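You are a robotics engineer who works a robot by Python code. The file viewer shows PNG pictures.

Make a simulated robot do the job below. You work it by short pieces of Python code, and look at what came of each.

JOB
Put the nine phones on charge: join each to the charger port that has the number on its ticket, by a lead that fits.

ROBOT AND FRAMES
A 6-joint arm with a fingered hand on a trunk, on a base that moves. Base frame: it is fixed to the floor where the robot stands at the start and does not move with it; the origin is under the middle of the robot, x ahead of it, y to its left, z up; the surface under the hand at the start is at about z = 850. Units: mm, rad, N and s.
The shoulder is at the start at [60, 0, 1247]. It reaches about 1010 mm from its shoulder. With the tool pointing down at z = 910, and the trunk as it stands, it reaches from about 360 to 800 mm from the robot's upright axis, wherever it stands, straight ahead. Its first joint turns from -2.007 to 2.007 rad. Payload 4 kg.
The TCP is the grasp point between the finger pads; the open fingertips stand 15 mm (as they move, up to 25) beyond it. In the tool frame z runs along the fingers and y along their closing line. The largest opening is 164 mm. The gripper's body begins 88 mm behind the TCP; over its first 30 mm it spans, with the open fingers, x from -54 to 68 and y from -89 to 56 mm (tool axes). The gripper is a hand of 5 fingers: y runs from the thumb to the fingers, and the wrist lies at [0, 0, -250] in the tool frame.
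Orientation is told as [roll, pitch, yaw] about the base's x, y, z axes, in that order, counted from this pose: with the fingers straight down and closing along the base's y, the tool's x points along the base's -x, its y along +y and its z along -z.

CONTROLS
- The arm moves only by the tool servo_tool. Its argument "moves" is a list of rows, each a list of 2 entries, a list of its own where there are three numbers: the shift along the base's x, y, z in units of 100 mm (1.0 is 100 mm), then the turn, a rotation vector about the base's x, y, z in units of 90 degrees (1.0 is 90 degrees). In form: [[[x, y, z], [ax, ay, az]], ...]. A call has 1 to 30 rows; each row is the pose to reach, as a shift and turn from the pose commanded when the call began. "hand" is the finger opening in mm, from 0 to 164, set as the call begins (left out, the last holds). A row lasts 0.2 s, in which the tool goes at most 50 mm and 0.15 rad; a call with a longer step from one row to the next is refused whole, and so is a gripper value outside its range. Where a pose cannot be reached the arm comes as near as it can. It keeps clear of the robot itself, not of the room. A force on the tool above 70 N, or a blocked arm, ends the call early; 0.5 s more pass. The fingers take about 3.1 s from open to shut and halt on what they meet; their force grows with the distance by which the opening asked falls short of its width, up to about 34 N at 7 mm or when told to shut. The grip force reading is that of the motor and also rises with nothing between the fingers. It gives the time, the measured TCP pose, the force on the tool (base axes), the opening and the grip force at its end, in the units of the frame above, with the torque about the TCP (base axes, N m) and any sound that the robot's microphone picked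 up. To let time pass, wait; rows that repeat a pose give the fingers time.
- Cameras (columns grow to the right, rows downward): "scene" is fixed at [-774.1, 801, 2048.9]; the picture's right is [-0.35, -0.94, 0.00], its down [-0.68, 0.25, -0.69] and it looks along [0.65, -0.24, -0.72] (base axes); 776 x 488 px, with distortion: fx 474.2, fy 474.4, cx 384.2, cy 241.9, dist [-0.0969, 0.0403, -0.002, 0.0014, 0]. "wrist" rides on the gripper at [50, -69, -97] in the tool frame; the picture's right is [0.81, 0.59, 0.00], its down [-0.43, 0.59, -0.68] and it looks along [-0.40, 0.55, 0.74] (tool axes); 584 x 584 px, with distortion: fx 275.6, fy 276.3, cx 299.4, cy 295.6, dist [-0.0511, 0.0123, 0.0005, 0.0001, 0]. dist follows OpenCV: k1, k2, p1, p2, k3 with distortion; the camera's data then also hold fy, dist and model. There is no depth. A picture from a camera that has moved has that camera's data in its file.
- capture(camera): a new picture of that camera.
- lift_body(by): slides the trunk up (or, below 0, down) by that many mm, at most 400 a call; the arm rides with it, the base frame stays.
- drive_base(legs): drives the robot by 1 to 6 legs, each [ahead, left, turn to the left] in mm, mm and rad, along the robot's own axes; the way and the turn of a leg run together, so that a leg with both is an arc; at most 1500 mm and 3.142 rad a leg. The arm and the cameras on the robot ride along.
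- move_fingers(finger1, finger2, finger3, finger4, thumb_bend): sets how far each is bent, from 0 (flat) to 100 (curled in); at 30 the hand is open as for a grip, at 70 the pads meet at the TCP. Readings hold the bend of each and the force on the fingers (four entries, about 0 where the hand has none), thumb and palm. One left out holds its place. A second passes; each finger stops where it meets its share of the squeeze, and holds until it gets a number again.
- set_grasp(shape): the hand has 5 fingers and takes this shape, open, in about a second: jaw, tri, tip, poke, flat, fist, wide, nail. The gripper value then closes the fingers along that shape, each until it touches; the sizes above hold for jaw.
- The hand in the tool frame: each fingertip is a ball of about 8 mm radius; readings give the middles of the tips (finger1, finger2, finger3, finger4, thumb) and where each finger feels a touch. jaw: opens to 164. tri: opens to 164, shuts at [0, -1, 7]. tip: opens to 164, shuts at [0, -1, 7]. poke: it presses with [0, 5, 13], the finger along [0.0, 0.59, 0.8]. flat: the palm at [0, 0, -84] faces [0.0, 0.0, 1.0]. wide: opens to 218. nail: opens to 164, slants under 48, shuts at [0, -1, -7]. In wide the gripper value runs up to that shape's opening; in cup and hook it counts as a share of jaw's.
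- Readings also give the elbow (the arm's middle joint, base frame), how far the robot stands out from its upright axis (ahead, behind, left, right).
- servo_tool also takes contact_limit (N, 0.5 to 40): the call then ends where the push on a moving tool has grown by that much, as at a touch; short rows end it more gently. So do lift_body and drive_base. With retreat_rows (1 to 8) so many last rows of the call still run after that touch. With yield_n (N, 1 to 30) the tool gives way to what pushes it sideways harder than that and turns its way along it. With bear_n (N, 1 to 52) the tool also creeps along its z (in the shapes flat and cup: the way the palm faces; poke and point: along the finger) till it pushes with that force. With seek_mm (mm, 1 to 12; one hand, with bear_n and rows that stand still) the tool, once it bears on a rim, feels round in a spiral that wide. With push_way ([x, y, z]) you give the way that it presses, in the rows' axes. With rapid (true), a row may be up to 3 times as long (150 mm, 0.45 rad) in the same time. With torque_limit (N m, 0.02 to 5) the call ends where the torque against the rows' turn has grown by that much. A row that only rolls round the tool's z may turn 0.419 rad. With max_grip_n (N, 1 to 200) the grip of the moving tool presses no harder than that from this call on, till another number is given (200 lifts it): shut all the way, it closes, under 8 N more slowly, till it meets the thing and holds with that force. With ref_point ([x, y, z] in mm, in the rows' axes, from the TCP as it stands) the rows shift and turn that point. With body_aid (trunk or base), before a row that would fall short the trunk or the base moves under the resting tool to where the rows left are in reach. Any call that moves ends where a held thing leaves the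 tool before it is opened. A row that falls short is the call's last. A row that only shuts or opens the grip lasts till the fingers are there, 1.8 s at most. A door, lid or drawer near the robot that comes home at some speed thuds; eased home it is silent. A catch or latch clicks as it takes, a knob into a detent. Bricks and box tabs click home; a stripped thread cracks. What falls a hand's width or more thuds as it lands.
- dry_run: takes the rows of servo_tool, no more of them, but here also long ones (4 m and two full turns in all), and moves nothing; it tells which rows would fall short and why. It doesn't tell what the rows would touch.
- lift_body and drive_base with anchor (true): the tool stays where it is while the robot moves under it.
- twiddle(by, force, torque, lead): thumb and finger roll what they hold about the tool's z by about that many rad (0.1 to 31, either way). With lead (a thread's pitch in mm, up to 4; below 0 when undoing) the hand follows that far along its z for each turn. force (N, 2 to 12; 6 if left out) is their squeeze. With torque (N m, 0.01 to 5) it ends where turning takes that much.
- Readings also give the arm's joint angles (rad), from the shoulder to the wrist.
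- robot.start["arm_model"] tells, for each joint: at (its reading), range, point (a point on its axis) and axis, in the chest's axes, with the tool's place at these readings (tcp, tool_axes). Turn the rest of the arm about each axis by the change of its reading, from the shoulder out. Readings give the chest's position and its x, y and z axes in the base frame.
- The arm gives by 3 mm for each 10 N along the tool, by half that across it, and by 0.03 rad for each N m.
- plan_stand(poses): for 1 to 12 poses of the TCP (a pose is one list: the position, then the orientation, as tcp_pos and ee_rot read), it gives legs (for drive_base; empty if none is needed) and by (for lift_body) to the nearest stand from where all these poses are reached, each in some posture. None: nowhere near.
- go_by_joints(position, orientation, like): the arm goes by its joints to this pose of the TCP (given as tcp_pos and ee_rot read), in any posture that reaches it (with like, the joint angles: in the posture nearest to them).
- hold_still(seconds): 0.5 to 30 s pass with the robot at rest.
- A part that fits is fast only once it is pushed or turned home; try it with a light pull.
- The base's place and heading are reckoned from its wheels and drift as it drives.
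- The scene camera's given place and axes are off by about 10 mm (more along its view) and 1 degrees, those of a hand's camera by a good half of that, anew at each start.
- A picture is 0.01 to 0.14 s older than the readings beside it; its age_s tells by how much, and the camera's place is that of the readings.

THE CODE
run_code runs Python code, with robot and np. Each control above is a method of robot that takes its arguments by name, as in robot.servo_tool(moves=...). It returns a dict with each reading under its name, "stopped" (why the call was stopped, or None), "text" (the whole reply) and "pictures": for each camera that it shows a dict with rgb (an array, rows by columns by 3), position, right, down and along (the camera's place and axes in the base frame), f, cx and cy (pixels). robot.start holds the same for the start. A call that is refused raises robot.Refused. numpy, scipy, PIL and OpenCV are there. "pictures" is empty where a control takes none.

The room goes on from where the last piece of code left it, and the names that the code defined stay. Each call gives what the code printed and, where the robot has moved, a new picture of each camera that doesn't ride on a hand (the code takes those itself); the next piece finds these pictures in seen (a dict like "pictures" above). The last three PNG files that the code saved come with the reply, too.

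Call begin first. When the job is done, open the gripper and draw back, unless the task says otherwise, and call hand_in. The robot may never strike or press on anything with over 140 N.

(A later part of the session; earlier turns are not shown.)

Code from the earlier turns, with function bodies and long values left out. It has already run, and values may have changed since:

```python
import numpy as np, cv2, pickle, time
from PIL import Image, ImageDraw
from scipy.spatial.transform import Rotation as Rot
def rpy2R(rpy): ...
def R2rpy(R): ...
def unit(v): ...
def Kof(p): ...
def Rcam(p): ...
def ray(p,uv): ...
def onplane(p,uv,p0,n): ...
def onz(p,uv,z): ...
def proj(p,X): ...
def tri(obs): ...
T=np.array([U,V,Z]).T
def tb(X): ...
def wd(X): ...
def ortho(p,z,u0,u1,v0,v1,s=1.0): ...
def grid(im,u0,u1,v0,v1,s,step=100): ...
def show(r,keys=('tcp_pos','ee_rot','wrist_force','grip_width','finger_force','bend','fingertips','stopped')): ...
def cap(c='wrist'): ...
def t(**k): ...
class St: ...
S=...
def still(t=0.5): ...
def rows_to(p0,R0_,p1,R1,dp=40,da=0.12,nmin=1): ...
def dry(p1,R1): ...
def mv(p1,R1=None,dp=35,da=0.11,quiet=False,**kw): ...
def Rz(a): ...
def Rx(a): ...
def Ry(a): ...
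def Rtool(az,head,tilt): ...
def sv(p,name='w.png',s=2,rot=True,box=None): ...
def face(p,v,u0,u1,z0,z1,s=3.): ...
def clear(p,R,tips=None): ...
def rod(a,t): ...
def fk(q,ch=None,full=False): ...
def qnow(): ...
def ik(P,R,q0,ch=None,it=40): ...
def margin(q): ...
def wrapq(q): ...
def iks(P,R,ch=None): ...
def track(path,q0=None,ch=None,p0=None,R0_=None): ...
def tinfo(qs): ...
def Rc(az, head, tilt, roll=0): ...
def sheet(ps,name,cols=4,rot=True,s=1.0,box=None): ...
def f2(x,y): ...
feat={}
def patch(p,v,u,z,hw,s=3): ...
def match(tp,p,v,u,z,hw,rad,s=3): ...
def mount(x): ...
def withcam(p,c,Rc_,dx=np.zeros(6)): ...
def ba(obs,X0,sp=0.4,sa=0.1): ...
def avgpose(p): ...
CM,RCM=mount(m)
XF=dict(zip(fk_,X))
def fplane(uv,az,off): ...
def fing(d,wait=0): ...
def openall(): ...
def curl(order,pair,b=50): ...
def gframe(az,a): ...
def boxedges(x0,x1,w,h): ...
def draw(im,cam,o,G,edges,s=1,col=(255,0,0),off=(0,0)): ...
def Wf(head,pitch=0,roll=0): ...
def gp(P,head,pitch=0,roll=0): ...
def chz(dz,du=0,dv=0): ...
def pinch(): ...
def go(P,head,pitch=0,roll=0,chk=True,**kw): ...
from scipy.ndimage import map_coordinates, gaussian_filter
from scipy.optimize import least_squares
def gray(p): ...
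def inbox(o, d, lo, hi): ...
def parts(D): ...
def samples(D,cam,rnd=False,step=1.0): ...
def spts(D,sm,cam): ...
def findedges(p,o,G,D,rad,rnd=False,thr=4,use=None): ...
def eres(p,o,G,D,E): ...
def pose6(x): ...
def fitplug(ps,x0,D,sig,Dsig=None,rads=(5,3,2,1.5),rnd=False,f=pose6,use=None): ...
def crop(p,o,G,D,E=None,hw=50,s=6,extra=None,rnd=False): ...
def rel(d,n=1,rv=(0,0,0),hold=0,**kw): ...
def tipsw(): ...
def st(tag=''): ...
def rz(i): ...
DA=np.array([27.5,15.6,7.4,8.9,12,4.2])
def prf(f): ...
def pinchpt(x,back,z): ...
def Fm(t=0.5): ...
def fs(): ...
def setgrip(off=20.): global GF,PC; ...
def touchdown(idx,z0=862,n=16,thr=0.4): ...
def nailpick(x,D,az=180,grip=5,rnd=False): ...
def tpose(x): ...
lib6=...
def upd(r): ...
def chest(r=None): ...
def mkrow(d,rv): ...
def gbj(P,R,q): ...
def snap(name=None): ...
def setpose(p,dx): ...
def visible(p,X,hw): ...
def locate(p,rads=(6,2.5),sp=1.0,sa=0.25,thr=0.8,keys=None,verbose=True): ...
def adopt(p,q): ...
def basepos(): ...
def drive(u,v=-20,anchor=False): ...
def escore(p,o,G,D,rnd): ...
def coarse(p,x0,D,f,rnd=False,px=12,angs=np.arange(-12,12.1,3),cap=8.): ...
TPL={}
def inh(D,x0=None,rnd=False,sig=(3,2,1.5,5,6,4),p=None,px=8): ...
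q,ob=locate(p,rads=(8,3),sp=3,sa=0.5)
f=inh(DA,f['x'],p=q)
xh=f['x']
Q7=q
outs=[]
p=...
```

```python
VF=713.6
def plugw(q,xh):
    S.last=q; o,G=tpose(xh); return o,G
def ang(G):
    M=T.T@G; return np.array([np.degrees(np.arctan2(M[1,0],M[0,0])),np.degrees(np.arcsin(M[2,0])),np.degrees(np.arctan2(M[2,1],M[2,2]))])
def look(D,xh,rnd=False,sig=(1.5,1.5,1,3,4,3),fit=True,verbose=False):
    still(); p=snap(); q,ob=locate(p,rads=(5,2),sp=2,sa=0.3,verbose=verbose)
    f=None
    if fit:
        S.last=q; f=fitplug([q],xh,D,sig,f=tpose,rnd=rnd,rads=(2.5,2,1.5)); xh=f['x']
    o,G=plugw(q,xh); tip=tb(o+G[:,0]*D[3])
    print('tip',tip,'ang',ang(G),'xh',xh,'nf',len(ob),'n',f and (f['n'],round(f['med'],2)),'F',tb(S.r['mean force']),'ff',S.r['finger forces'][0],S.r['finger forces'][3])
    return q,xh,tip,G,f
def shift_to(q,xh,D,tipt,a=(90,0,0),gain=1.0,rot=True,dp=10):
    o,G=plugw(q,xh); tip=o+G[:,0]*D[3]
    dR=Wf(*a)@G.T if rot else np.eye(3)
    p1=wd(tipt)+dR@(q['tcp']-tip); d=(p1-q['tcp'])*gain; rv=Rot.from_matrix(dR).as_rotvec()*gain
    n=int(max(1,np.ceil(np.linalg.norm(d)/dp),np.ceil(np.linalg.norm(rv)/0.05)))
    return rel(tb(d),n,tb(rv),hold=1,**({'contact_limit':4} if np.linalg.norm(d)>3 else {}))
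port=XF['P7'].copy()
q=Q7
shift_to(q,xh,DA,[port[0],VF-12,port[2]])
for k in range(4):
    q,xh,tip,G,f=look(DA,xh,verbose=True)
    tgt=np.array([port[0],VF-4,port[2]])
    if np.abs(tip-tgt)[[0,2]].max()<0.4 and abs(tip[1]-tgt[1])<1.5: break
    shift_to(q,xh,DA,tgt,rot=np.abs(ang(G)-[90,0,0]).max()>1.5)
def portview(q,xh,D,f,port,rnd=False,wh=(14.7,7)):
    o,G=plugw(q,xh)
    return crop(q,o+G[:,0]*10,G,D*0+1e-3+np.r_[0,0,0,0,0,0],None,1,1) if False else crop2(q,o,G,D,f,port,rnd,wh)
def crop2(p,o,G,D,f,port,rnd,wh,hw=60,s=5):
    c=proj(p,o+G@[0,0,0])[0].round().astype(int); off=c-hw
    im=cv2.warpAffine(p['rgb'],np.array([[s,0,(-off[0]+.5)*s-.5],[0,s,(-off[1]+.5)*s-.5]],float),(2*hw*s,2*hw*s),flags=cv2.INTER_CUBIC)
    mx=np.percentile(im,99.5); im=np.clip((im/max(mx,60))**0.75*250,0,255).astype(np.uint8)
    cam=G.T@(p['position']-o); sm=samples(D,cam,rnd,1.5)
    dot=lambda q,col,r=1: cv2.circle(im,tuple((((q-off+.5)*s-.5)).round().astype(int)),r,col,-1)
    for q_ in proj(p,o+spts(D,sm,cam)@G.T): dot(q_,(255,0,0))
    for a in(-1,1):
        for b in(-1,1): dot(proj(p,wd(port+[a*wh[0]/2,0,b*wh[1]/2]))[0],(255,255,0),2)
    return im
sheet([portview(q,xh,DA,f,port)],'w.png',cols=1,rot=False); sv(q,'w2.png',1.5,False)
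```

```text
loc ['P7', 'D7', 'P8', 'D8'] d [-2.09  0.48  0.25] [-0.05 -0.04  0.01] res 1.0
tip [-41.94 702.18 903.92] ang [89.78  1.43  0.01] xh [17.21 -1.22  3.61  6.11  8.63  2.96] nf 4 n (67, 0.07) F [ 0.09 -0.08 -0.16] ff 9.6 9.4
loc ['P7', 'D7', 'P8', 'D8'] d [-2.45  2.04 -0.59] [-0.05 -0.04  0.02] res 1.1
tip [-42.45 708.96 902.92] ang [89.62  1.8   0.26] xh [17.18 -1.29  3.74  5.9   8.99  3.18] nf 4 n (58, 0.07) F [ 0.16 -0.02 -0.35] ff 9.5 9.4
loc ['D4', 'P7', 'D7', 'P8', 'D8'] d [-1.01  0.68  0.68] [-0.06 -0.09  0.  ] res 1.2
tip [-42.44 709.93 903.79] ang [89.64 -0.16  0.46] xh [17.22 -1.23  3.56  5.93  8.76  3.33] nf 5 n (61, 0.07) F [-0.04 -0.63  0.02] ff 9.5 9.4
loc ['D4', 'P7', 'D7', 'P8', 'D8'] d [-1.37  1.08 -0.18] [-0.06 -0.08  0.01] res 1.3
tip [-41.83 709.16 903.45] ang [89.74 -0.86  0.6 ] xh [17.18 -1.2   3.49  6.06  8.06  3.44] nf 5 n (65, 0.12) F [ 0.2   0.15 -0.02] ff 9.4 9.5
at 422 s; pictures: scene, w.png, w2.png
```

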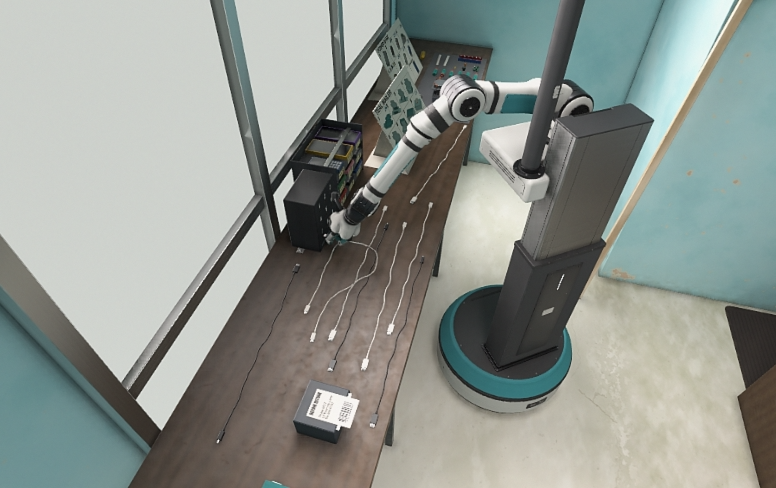

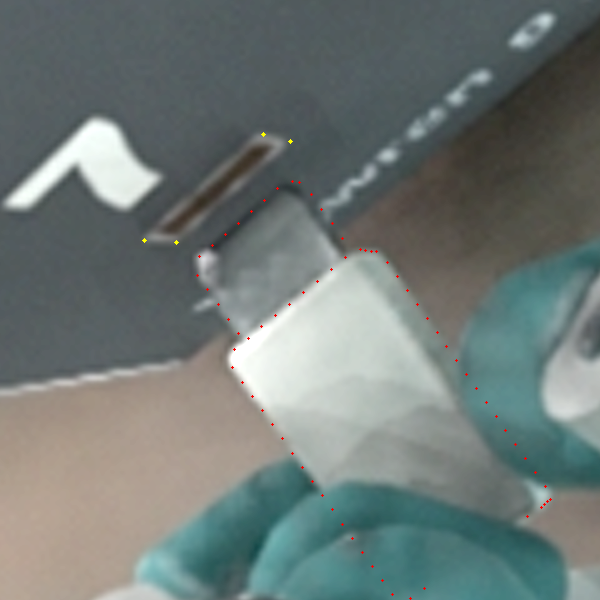

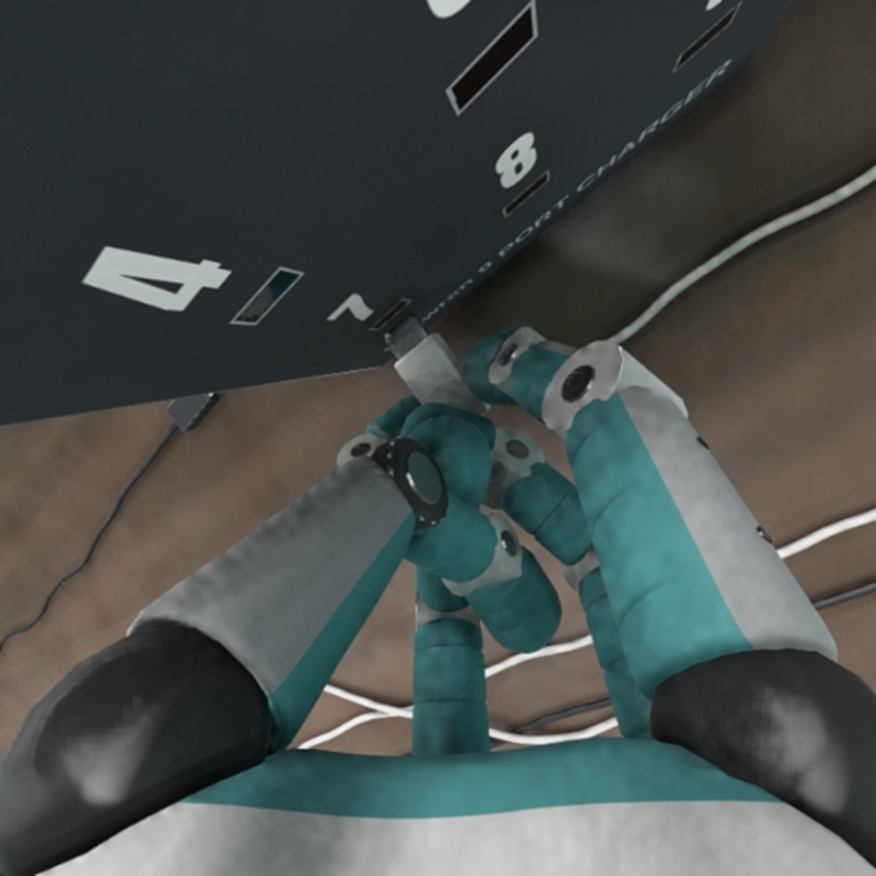

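```python
outs=[]
for k in range(11):
    r=rel((0,1.5,0),2,hold=1); 
    if 'click' in r['text'] or 'sound' in r['text']: print([l for l in r['text'].split('\n') if 'sound' in l or 'click' in l])
    q,xh,tip,G,f=look(DA,xh); outs.append(portview(q,xh,DA,f,port))
    if np.linalg.norm(S.r['mean force'])>5: break
print(S.r['text'])
sheet(outs[-6:],'w.png',cols=3,rot=False)
```

```text
tip [-42.35 710.89 903.71] ang [89.59  0.33  0.43] xh [17.22 -1.26  3.67  5.89  9.18  3.25] nf 4 n (66, 0.08) F [ 0.01  0.13 -0.19] ff 9.5 9.6
tip [-41.94 711.96 904.06] ang [89.52 -1.62  1.73] xh [16.85 -1.61  4.3   5.91  7.23  4.53] nf 4 n (62, 0.12) F [ 0.27  0.17 -0.01] ff 9.6 9.6
tip [-42.66 713.34 902.69] ang [90.53 -1.55  0.97] xh [17.06 -0.9   3.11  6.91  7.37  3.63] nf 4 n (66, 0.15) F [ 0.15  0.15 -0.29] ff 9.5 9.5
tip [-42.82 714.44 901.98] ang [89.99 -1.36 -1.13] xh [16.52 -0.91  2.4   6.37  7.55  1.64] nf 4 n (62, 0.07) F [-0.6  -1.85 -0.21] ff 9.7 9.3
tip [-43.13 714.61 901.37] ang [90.99 -3.96 -1.32] xh [15.94 -0.84  2.1   7.5   5.02  1.28] nf 4 n (61, 0.14) F [ 0.19 -2.18  0.11] ff 9.5 9.4
tip [-43.04 715.63 902.03] ang [89.98 -0.36 -2.32] xh [15.43 -1.03  1.91  6.28  8.57  0.53] nf 3 n (50, 0.07) F [ 0.19 -3.4  -0.41] ff 9.8 9.5
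tip [-42.85 715.96 902.32] ang [90.26  1.07 -2.32] xh [14.68 -0.88  1.82  6.47 10.    0.51] nf 5 n (54, 0.1) F [ 0.72 -4.41 -0.66] ff 10.0 9.7
tip [-42.69 716.16 902.56] ang [91.12  2.7  -3.21] xh [13.66 -0.73  2.34  7.3  11.76 -0.5 ] nf 4 n (50, 0.13) F [ 0.29 -5.28 -0.27] ff 9.9 9.9
time: 431.9
tcp_pos: [367.3, 580.1, 904.9]
ee_rot: [-0.547, 0.066, 2.404]
wrist_force: [-3.8, -5.1, -0.2]
mean force: [-2.87, -4.44, -0.27]
ft_torque: [-0.04, 0.02, 0.01]
grip_width: 51.6
finger_force: 9.9
shape: fingers
bend: [65.0, 83.0, 92.0, 70.0, 100.0]
finger forces: [9.9, 0.0, 0.0, 9.9, 0.0, 0.0]
fingertips: [[15.1, 0.7, 9.0], [-2.0, -9.0, -15.9], [6.5, -13.1, -33.4], [-9.9, 3.6, 5.9], [0.3, 31.4, -48.1]]
touch: [[11.1, 0.4, 7.9], -, -, [-5.0, 2.1, 5.2], -]
joint angles: [-1.499, 1.278, 0.0, 1.189, -0.998, 0.452, -1.623]
elbow: [251.6, 209.5, 1413.6]
trunk travel left (down, up): [-875.0, 115.0]
robot x, y, heading: [164.9, -137.4, -0.001]
stands out: [308.0, 319.0, 757.0, 308.0]
chest position: [164.2, -135.7, 1346.9]
chest axes: [[1.0, 0.0013, 0.0004], [-0.0013, 1.0, -0.0032], [-0.0004, 0.0032, 1.0]]
at 432 s; pictures: scene, w.png
```

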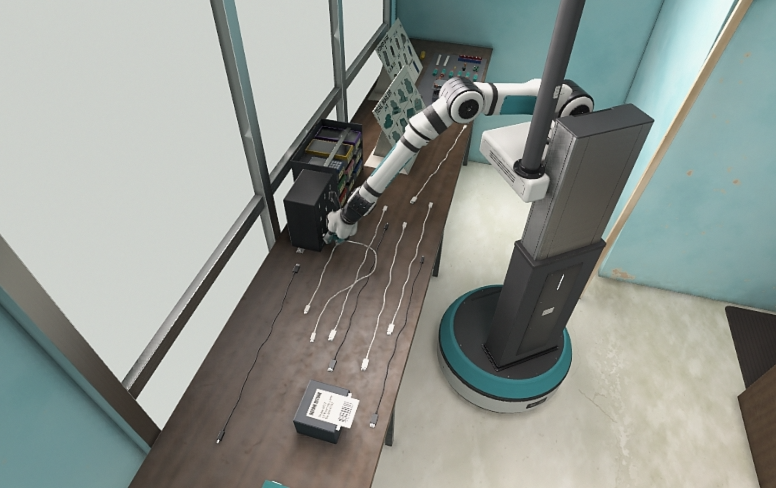

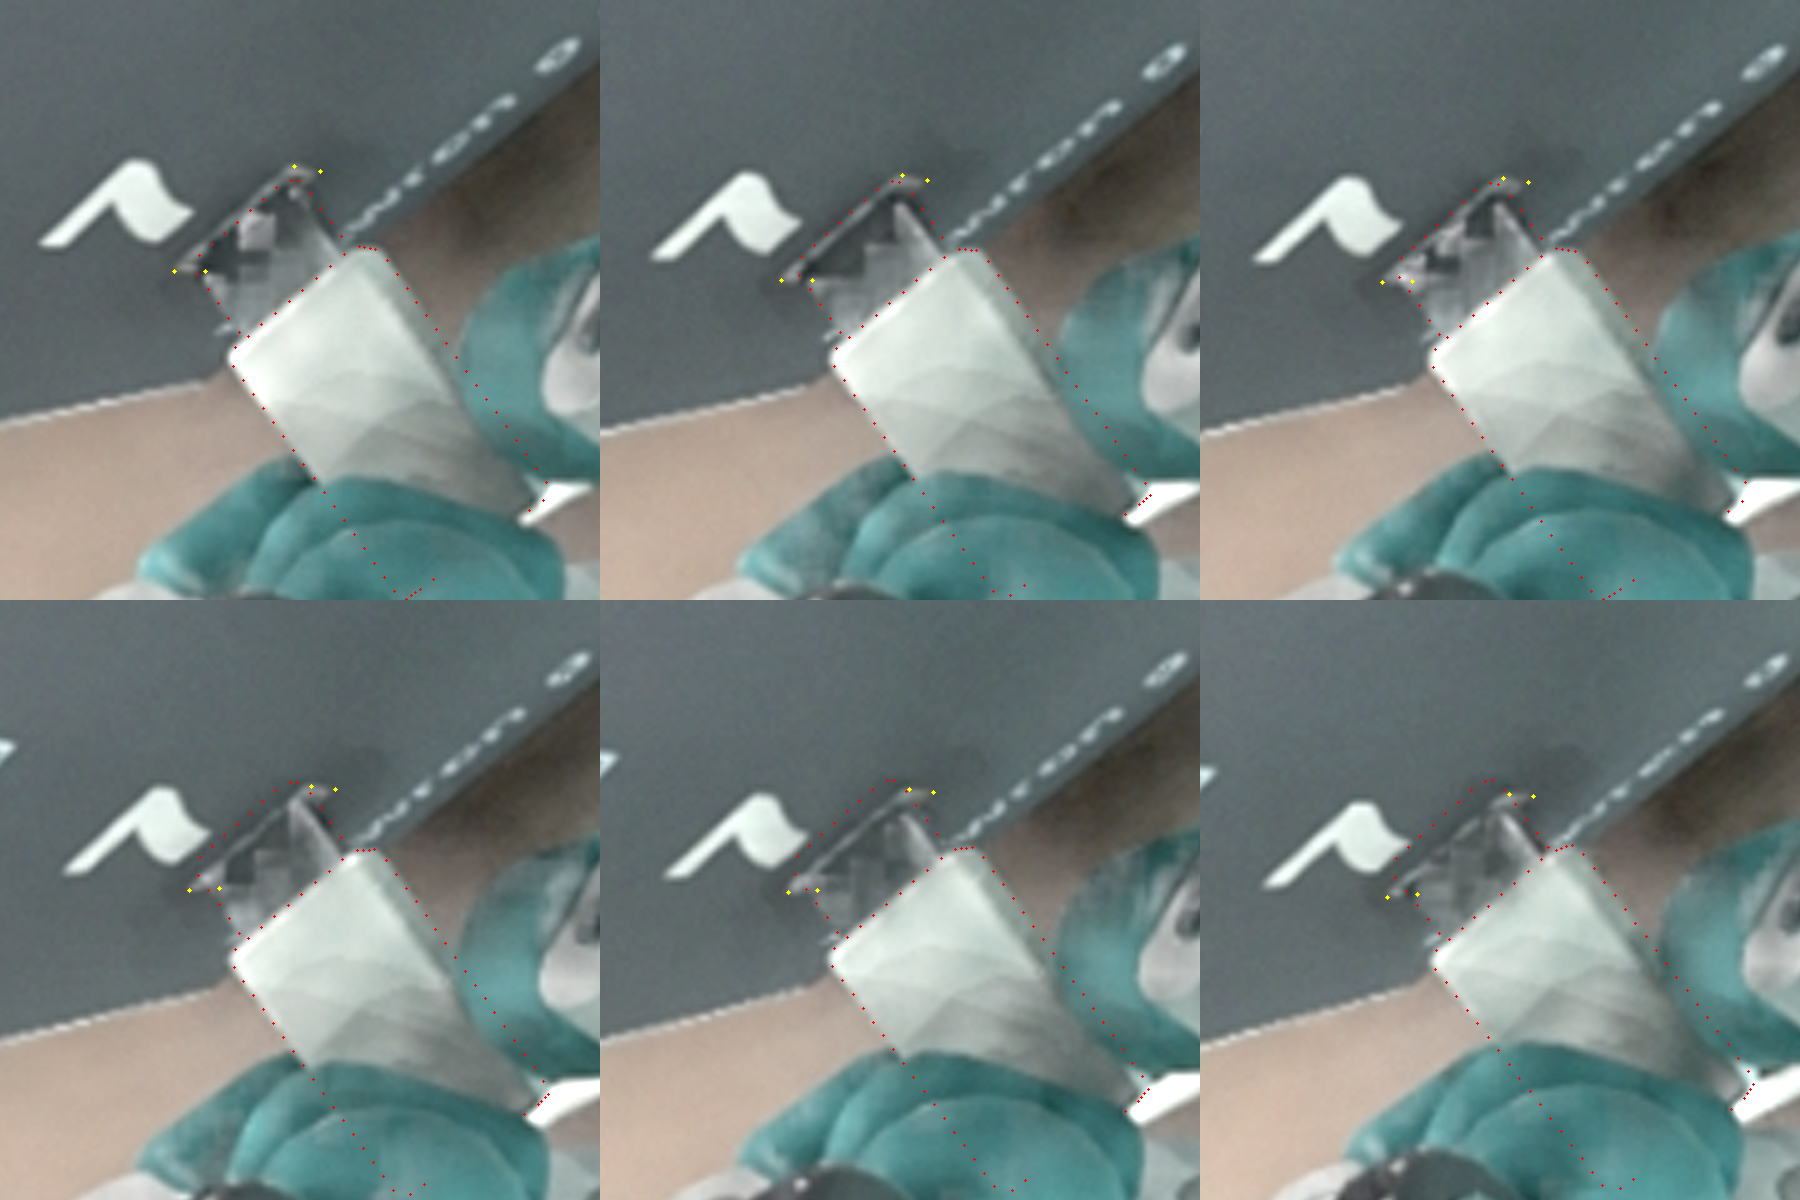

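```python
outs=[]
for d_ in [(0,0,1.5),(0,0,1.5),(0,0,-3),(0,0,-2),(0,0,2),(1.5,0,0),(-3,0,0),(1.5,0,0)]:
    r=rel(d_,2,hold=1); print(d_,end=' ')
    q,xh,tip,G,f=look(DA,xh); outs.append(portview(q,xh,DA,f,port))
    if S.r['mean force'] and np.linalg.norm(S.r['mean force'])<2.5: break
sheet(outs[-8:],'w.png',cols=4,rot=False,s=0.8)
```

```text
(0, 0, 1.5) tip [-42.73 716.27 902.88] ang [91.39  0.35 -3.3 ] xh [13.61 -0.86  1.49  7.7   9.46 -0.67] nf 3 n (50, 0.1) F [ 0.34 -5.8  -0.59] ff 10.1 9.9
(0, 0, 1.5) tip [-42.6  716.43 903.57] ang [91.9  -2.18 -2.16] xh [13.91 -0.96  1.06  8.39  6.85  0.4 ] nf 4 n (49, 0.16) F [ 0.27 -4.85 -0.53] ff 10.1 9.8
(0, 0, -3) tip [-42.76 716.6  900.87] ang [90.19 -2.28 -2.91] xh [13.81 -0.78  1.18  6.66  6.68 -0.06] nf 4 n (54, 0.16) F [ 1.23 -3.52 -0.4 ] ff 10.6 9.5
(0, 0, -2) tip [-42.82 716.76 900.49] ang [90.41 -0.71 -3.7 ] xh [13.65 -0.59  1.8   6.77  8.2  -0.89] nf 4 n (50, 0.18) F [ 0.4  -3.41  0.15] ff 10.4 10.0
(0, 0, 2) tip [-42.77 716.78 900.71] ang [90.34 -2.33 -4.33] xh [13.77 -0.67  1.41  6.8   6.65 -1.53] nf 4 n (48, 0.19) F [ 0.47 -3.84 -0.8 ] ff 10.4 9.9
(1.5, 0, 0) tip [-42.64 716.7  901.12] ang [92.27 -3.81 -4.29] xh [13.5  -0.27  1.34  8.75  5.24 -1.84] nf 4 n (50, 0.15) F [ 0.21 -4.49 -0.7 ] ff 10.2 10.3
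(-3, 0, 0) tip [-43.05 716.68 900.58] ang [91.31 -5.35 -2.28] xh [13.92 -1.3   1.44  7.96  3.68  0.35] nf 4 n (50, 0.19) F [ 0.89 -3.73  0.25] ff 11.2 10.0
(1.5, 0, 0) tip [-43.03 716.6  901.1 ] ang [92.41 -4.82 -0.99] xh [13.6  -1.27  2.16  8.99  4.26  1.46] nf 4 n (49, 0.11) F [ 1.05 -3.54 -0.02] ff 10.8 10.2
at 442 s; pictures: scene, w.png
```

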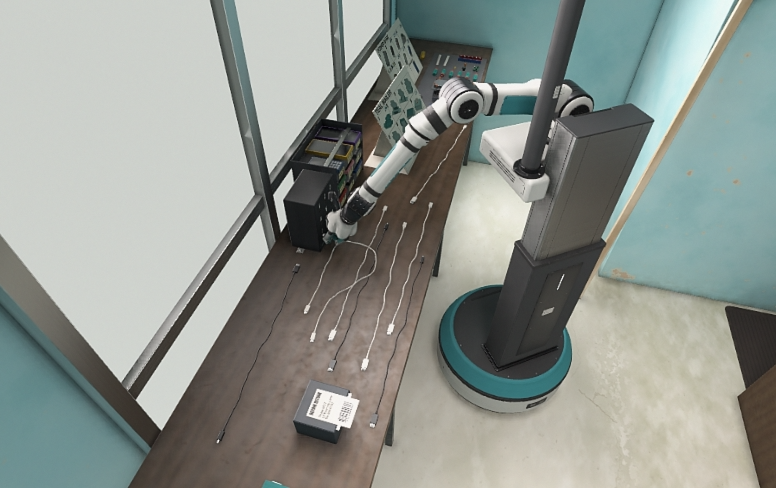

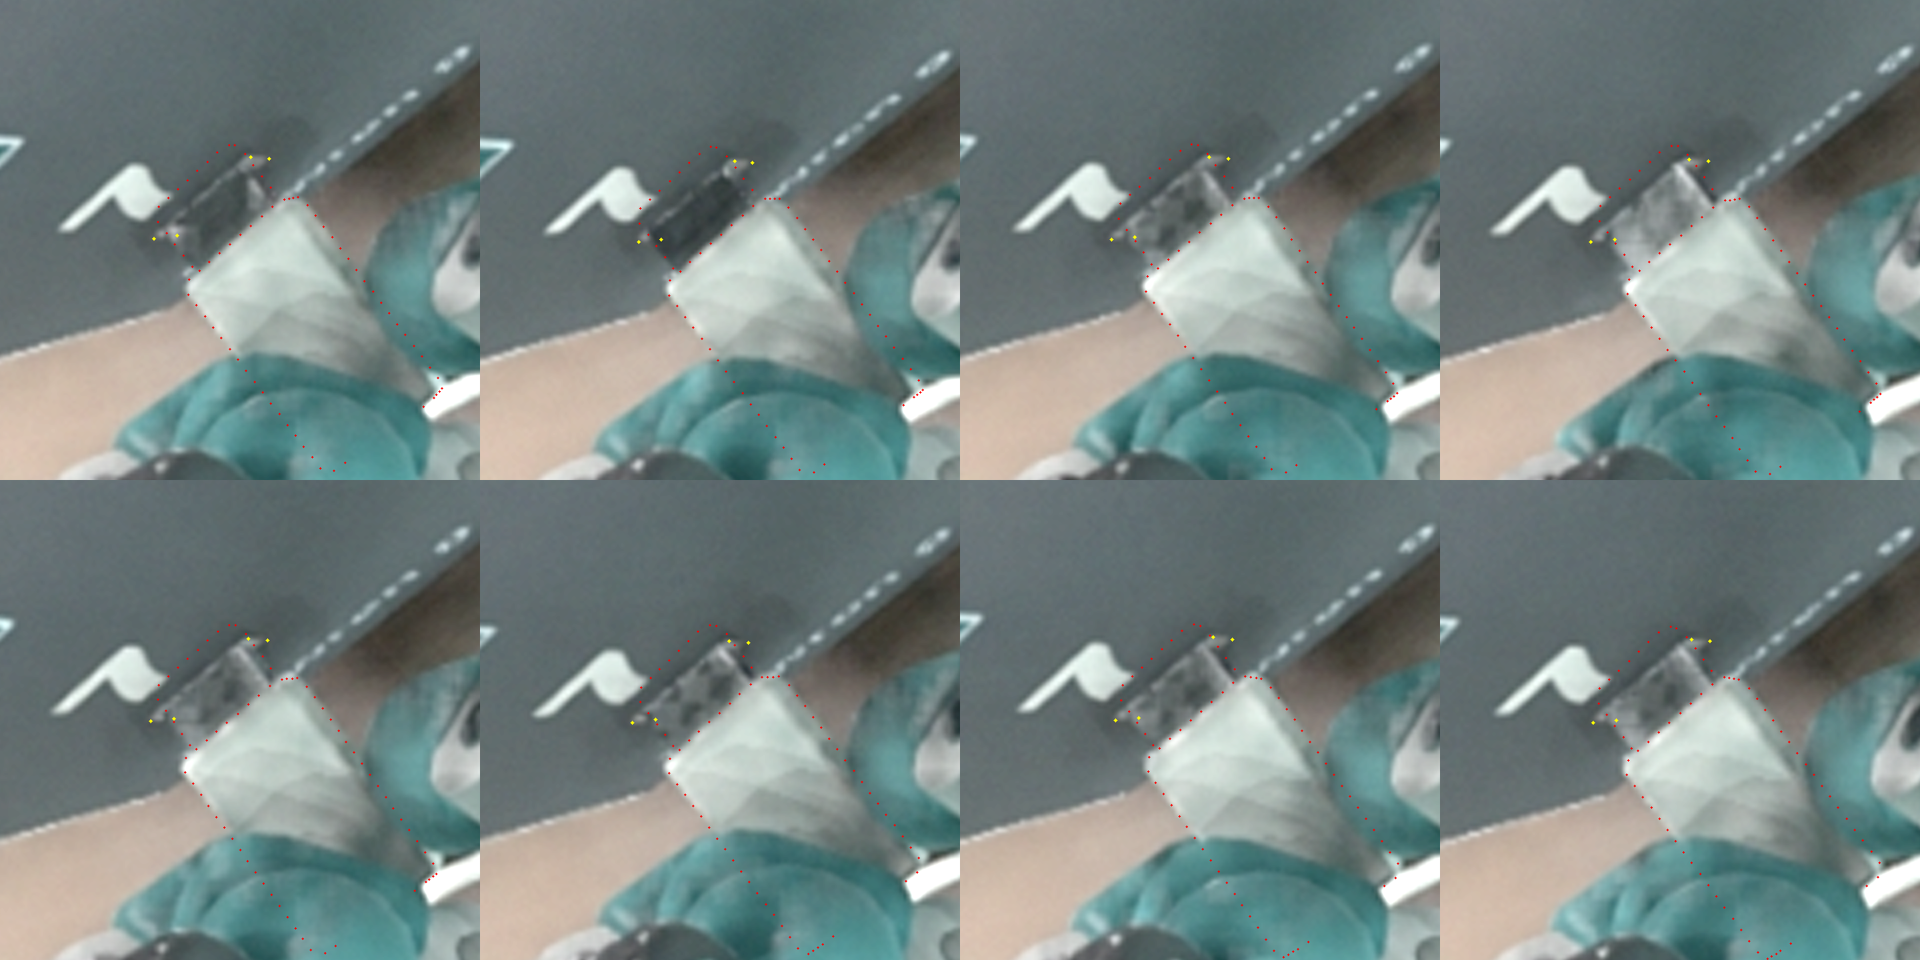

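```python
def snd(r):
    s=[l for l in r['text'].split('\n') if any(w in l for w in('sound','click','heard','thud'))]
    if s: print('   SOUND',s)
_upd=upd
def upd(r): snd(r); return _upd(r)
outs=[]
rel((0,0,1.2),1)
for k in range(8):
    r=rel((0,1.5,0),2,hold=1)
    q,xh,tip,G,f=look(DA,xh); outs.append(portview(q,xh,DA,f,port)); print('    ',S.r['finger forces'],S.r['ft_torque'],rz(0),rz(3), 'cam v',tb(q['position'])[1].round(1))
    if np.linalg.norm(S.r['mean force'])>11 or S.r['finger forces'][4]>1: break
sheet(outs[-8:],'w.png',cols=4,rot=False,s=0.8)
```

```text
tip [-42.81 716.81 902.09] ang [93.   -3.48  0.33] xh [13.08 -1.3   2.39  9.57  5.69  2.73] nf 4 n (46, 0.12) F [ 0.65 -5.33 -0.41] ff 10.5 10.1
     [10.5, 0.1, 0.0, 10.1, 0.1, 0.0] [-0.02, 0.03, -0.03] [15.82  4.72  9.7 ] [ 8.43 -6.74  5.3 ] cam v 688.3
tip [-42.6  716.94 902.71] ang [92.4  -2.02  1.48] xh [12.47 -1.73  2.51  8.86  7.11  4.  ] nf 4 n (47, 0.12) F [ 0.85 -6.26 -0.25] ff 10.4 9.8
     [10.4, 0.0, 0.0, 9.8, 0.0, 0.1] [-0.04, 0.01, -0.04] [14.85  6.4   7.5 ] [ 8.43 -6.74  5.3 ] cam v 689.1
tip [-42.01 717.73 903.3 ] ang [90.5  -2.4   1.82] xh [11.44 -2.18  3.07  6.96  6.66  4.64] nf 4 n (37, 0.12) F [ 0.86 -8.76 -1.  ] ff 10.5 10.0
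     [10.5, 0.0, 0.0, 10.0, 0.1, 0.0] [-0.07, 0.02, -0.08] [15.01  6.24  7.7 ] [ 8.12 -6.74  5.  ] cam v 690.8
tip [-42.28 717.69 903.75] ang [90.18  3.19  0.94] xh [10.84 -1.99  1.99  6.38 12.28  3.82] nf 4 n (48, 0.13) F [ 0.66 -9.1  -1.04] ff 10.6 9.9
     [10.6, 0.1, 0.0, 9.9, 0.0, 0.1] [-0.08, -0.03, -0.06] [16.22  7.37  7.9 ] [ 8.28 -8.16  4.  ] cam v 691.6
tip [-42.73 718.   904.07] ang [92.48  7.75  2.11] xh [10.23 -1.86  2.27  8.52 17.01  4.71] nf 3 n (46, 0.13) F [ 0.42 -9.81 -0.79] ff 10.5 10.3
     [10.5, 0.0, 0.0, 10.3, 0.0, 0.0] [-0.07, 0.01, -0.08] [16.22  7.37  7.9 ] [ 8.28 -8.16  4.  ] cam v 692.7
tip [-42.62 718.52 903.85] ang [91.66  8.61  1.62] xh [ 9.08 -2.08  1.97  7.62 17.83  4.36] nf 3 n (30, 0.17) F [ 0.63 -9.47 -0.72] ff 10.9 10.4
     [10.9, 0.0, 0.0, 10.4, 0.0, 0.0] [-0.05, -0.02, -0.03] [15.78  8.07  8.4 ] [ 6.29 -8.46  4.3 ] cam v 694.4
tip [-42.41 719.61 903.7 ] ang [91.29  9.13  4.08] xh [ 8.62 -2.3   1.49  7.21 18.26  6.87] nf 3 n (21, 0.07) F [ 0.64 -8.88 -0.41] ff 11.0 10.5
     [11.0, 0.0, 0.0, 10.5, 0.0, 0.0] [-0.05, 0.01, -0.03] [15.78  8.07  8.4 ] [ 6.29 -8.46  4.3 ] cam v 695.9
   SOUND ['heard: snap']
tip [-42.44 721.29 903.9 ] ang [91.52  8.66  5.19] xh [ 8.25 -2.47  1.57  7.46 17.83  7.94] nf 3 n (17, 0.15) F [ 0.94 -9.56 -0.62] ff 10.9 10.5
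     [10.9, 0.1, 0.0, 10.5, 0.0, 0.0] [-0.04, 0.04, -0.06] [15.78  8.07  8.4 ] [ 6.29 -8.46  4.3 ] cam v 698.0
at 453 s; pictures: scene, w.png
```

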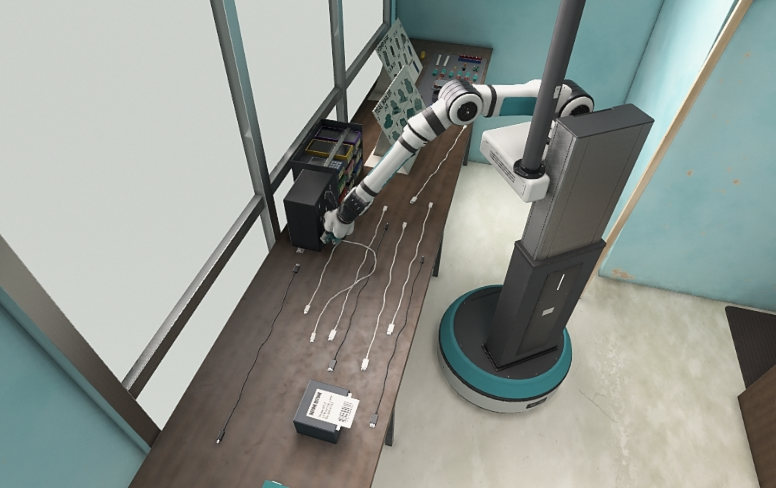

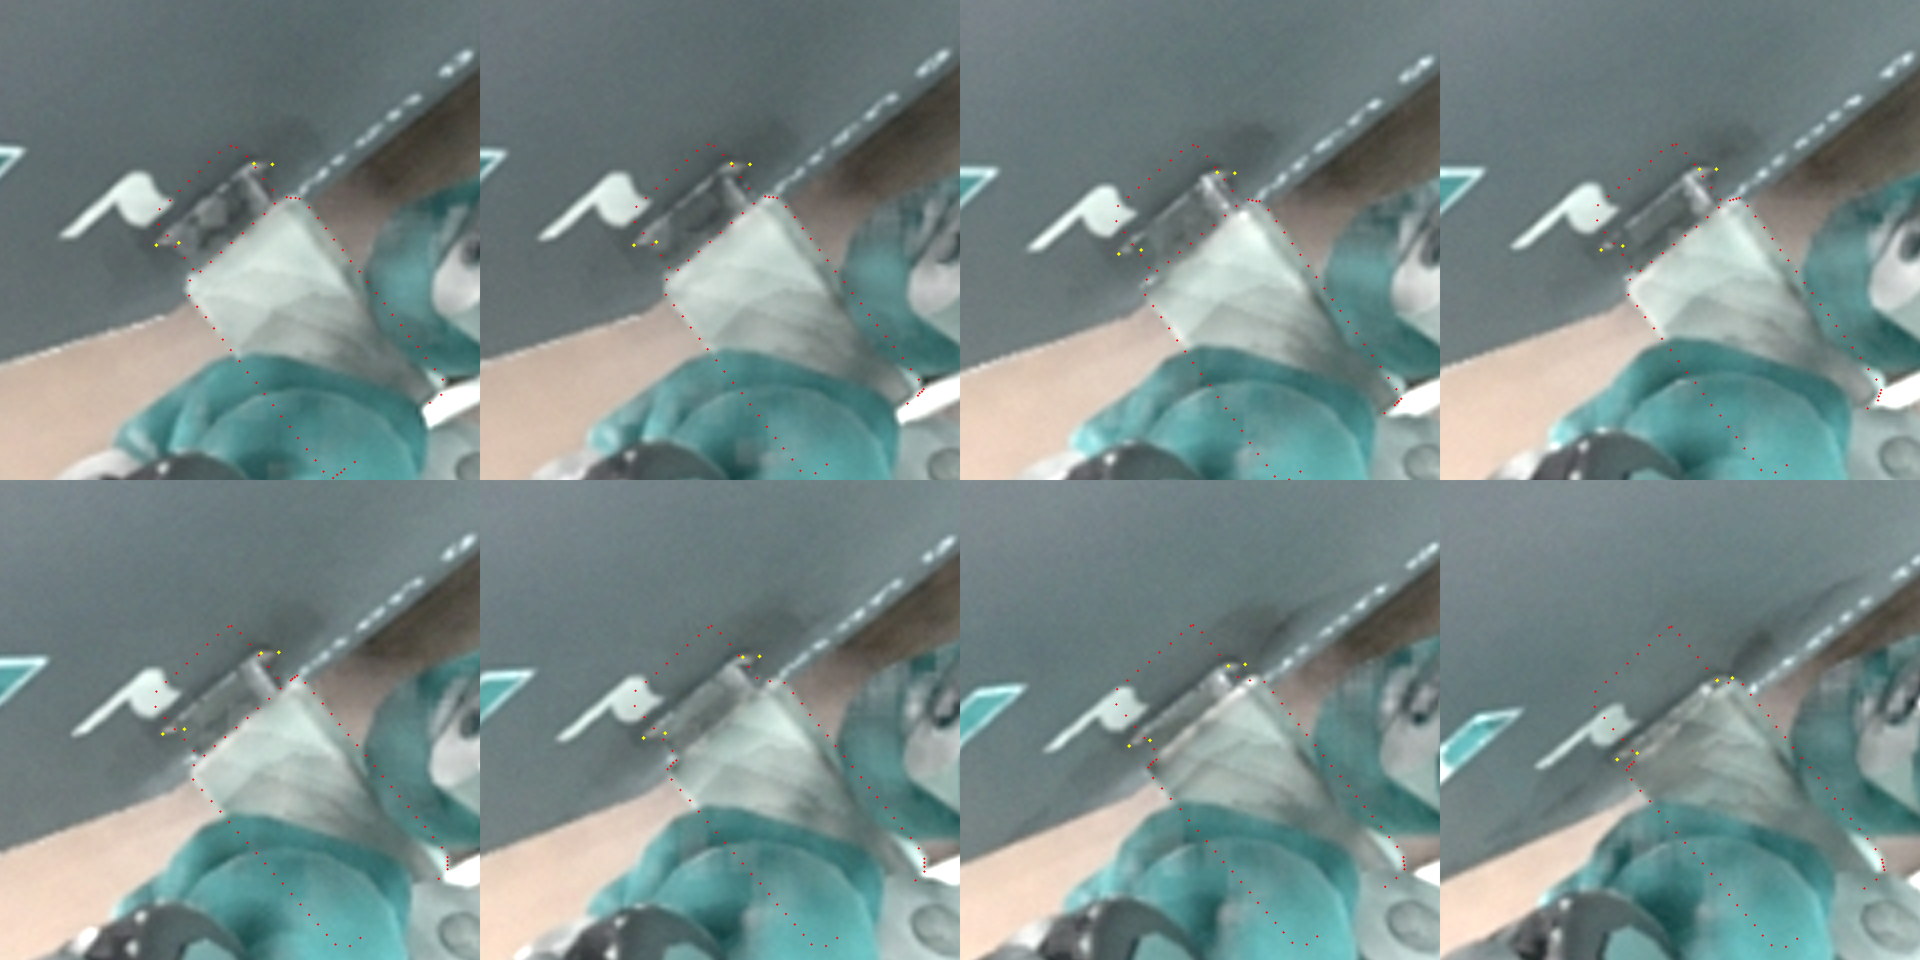

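```python
outs=[]
for k in range(2):
    r=rel((0,1.0,0),2,hold=1)
    q,xh,tip,G,f=look(DA,xh); outs.append(portview(q,xh,DA,f,port)); print('    ',S.r['finger forces'],S.r['ft_torque'],'cam v',tb(q['position'])[1].round(1))
    if np.linalg.norm(S.r['mean force'])>11.5 or S.r['finger forces'][4]>1: break
for k in range(8):
    rel((0,-2,0),2,hold=1); F=Fm(); print(F,S.r['finger forces'])
    if F[1]>1.5: break
rel((0,1.5,0),1,hold=1)
fing({0:60,3:60}); st(); fs(); rel((0,-10,14),3); still(); p=snap(); q,ob=locate(p)
f=fitplug([q],[-42.4,713,903.3,90,0,0],DA,[2,2,0.5,4,4,3]); prf(f)
sheet(outs+[crop2(q,*pose6(f['x']),DA,f,port,False,(14.7,7))],'w.png',cols=3,rot=False)
```

```text
tip [-42.44 722.69 903.67] ang [92.84  2.5   6.79] xh [ 8.67 -2.7   2.48  9.09 11.76  9.31] nf 3 n (33, 0.15) F [  1.11 -10.15  -0.88] ff 11.1 10.6
     [11.1, 0.0, 0.0, 10.6, 0.0, 0.0] [-0.03, 0.04, -0.04] cam v 698.9
tip [-42.4  722.51 902.88] ang [90.19  0.75  6.35] xh [ 8.12 -2.49  2.06  6.49  9.9   9.28] nf 3 n (31, 0.22) F [  0.45 -10.77  -0.76] ff 11.1 10.7
     [11.1, 0.0, 0.1, 10.7, 0.0, 0.0] [-0.09, 0.02, -0.04] cam v 699.3
[ 0.83 -7.45 -0.5 ] [11.2, 0.0, 0.0, 10.3, 0.0, 0.0]
[ 1.07 -5.52 -0.46] [11.6, 0.0, 0.1, 10.9, 0.1, 0.0]
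[ 0.14 -3.89  0.32] [11.1, 0.0, 0.1, 10.8, 0.1, 0.0]
[-0.04 -2.7  -1.23] [10.5, 0.1, 0.0, 10.6, 0.0, 0.0]
[ 0.01 -0.9  -0.59] [10.7, 0.0, 0.0, 10.5, 0.0, 0.1]
[ 0.37  1.67 -1.3 ] [10.4, 0.0, 0.1, 9.7, 0.0, 0.1]
 pinch [-44.97 698.65 902.75] F [ 0.14  0.04 -0.53] ff [0.0, 0.0, 0.0, 0.0, 0.0, 0.1] bend [60.0, 83.0, 92.0, 60.0, 100.0] stop None 
bend [60.0, 83.0, 92.0, 60.0, 100.0] ff [0.0, 0.0, 0.0, 0.0, 0.0, 0.1] 
 tips [[25.9, -7.4, 7.0], [-3.1, -9.2, -16.5], [7.6, -14.2, -33.4], [-27.4, -8.1, 6.1], [-0.4, 31.4, -49.5]] 
 touch None
loc ['P4', 'D4', 'D7', 'D8', 'P9'] d [-2.23  1.25 -0.05] [-0.01 -0.03  0.06] res 0.6
x [-42.35 713.22 903.68  92.49  -3.67  -0.62] sd [0.14 0.14 0.42 0.48 1.7  1.64] n 77 med 0.08
at 466 s; pictures: scene, w.png
```

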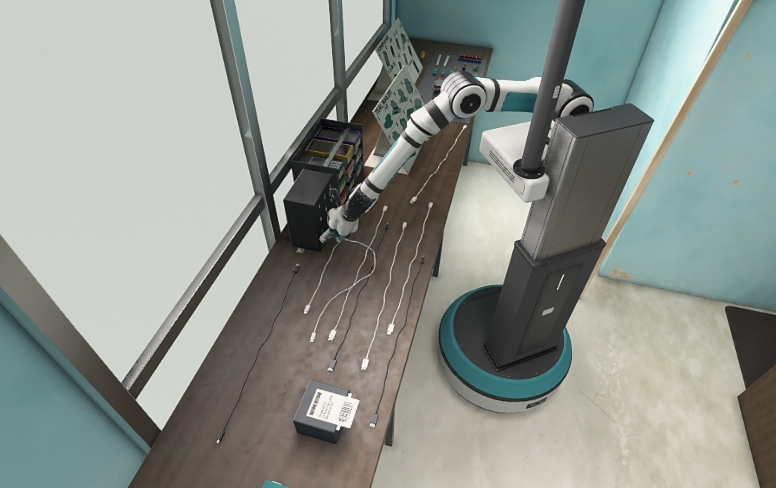

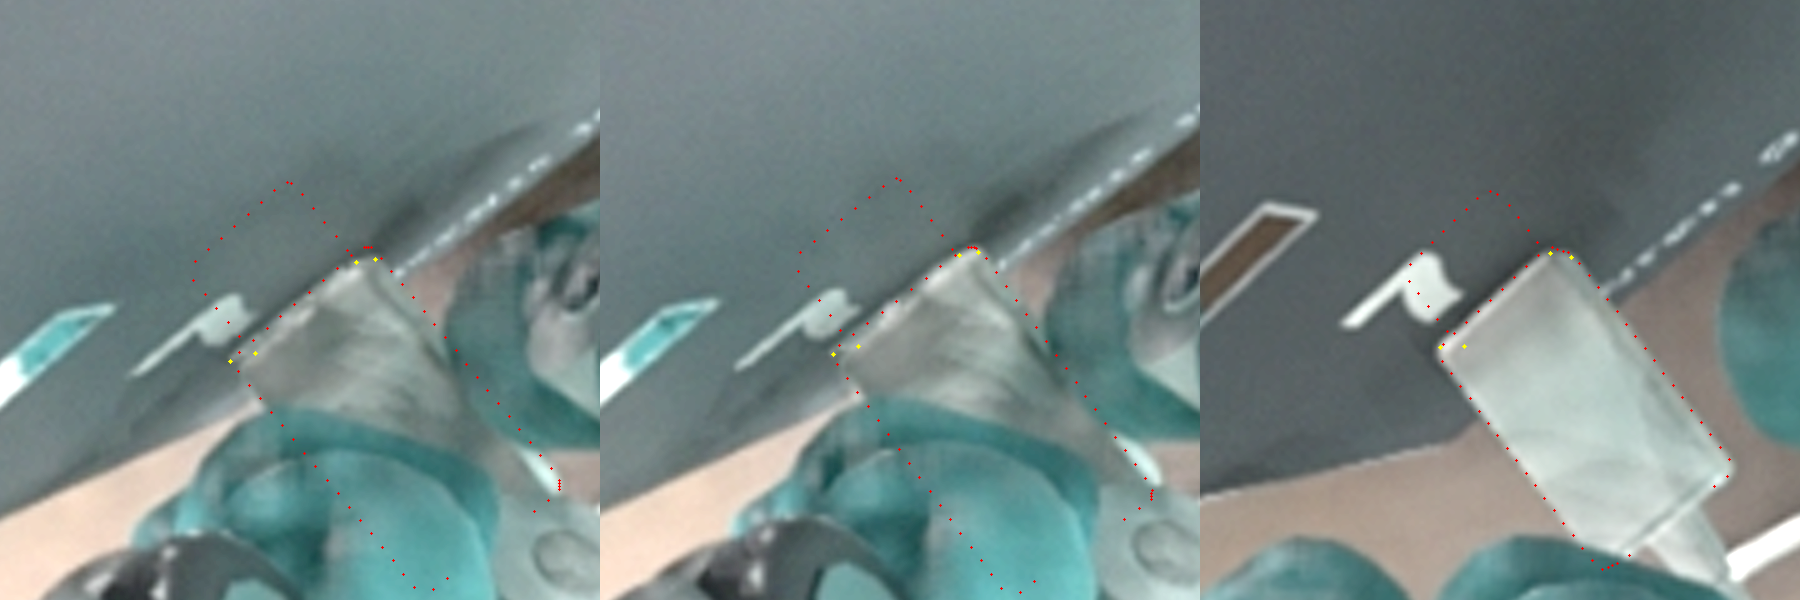

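```python
S.used|={'P7'}
adopt(p,q)
rel((0,-50,90),4); go((20,540,1080),60)
def uncurl():
    fing({0:35,3:35}); fing({1:35},1); fing({2:35},1); fing({4:35},1)
uncurl()
fing({i:5 for i in range(5)},0.5)
def mvc(P,R,**kw):
    ti=tinfo(track([(P,R)]))
    if ti=='no ik' or ti['margin']<0.03 or ti['step']>0.45: raise RuntimeError('path %s'%ti)
    kw.setdefault('quiet',True); return mv(P,R,**kw)
print(qnow())
for a in [(126,90,0),(126,135,-10),(126,180,0)]:
    print(a,iks(wd([0,480,1150]),Rtool(*a)))
print(tinfo(track([(wd([20,500,1150]),Rtool(270,0,0)),(wd([20,500,1150]),Rtool(126,180,0)),(wd([20,500,1150]),Rtool(126,90,0))])))
```

```text
frame corr [-1.55  1.29  0.  ] 0.06
[-1.66  0.66  1.93 -1.22  0.7  -0.88]
(126, 90, 0) [array([-1.46,  0.49,  1.81,  0.  ,  0.84, -0.11]), array([-1.46,  0.49,  1.81, -3.14, -0.84,  3.03])]
(126, 135, -10) [array([-1.48,  0.59,  1.65, -0.05,  1.07, -0.85]), array([-1.48,  0.59,  1.65,  3.09, -1.07,  2.29])]
(126, 180, 0) [array([-1.46,  0.49,  1.81,  0.  ,  0.84, -1.68]), array([-1.46,  0.49,  1.81, -3.14, -0.84,  1.46])]
{'margin': 0.3, 'step': 0.07, 'end': array([-1.41,  0.51,  1.78,  0.  ,  0.85, -0.16])}
at 478 s; pictures: scene
```

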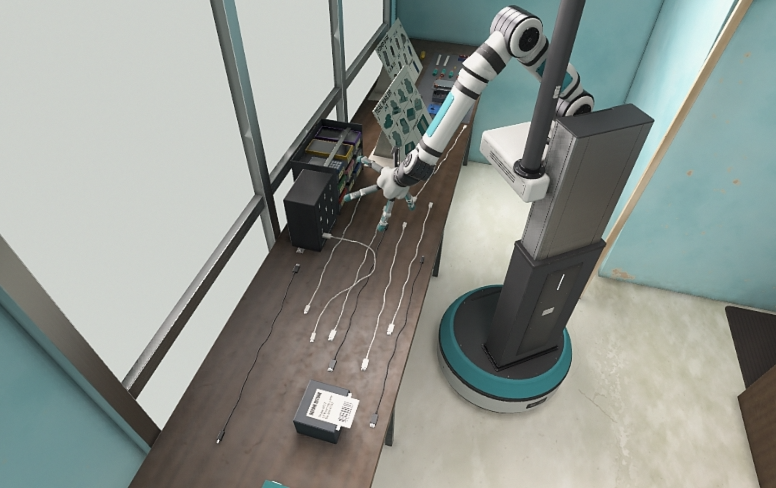

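```python
mvc(wd([20,500,1150]),Rtool(270,0,0)); mvc(wd([-50,520,1150]),Rtool(126,180,0)); mvc(wd([-230,520,1130]),Rtool(126,180,0)); still(); a=snap('m0')
mvc(wd([0,480,1180]),Rtool(126,90,0)); still(); p=snap(); b,ob=locate(p,rads=(6,3),sp=3,sa=.5); S.pics['m1']=b
mvc(wd([200,450,1150]),Rtool(126,40,5)); still(); c=snap('m2')
mvc(wd([250,430,1050]),Rtool(126,10,15)); still(); d_=snap('m3')
sheet([c,d_],'w.png',cols=2,s=1.6)
grid(ortho(a,854,-850,-150,300,850,2),-850,-150,300,850,2).save('w2.png')
grid(ortho(b,854,-400,400,300,850,2),-400,400,300,850,2).save('w3.png')
```

```text
loc ['D1', 'P2', 'D2', 'D3', 'D4', 'D5', 'D6', 'D7', 'D8', 'D9', 'T6', 'F3', 'T3', 'F9', 'T9', 'T7', 'T2'] d [ 1.15 -0.98  0.43] [-0.01 -0.   -0.03] res 0.9
at 495 s; pictures: scene, w.png, w2.png, w3.png
```

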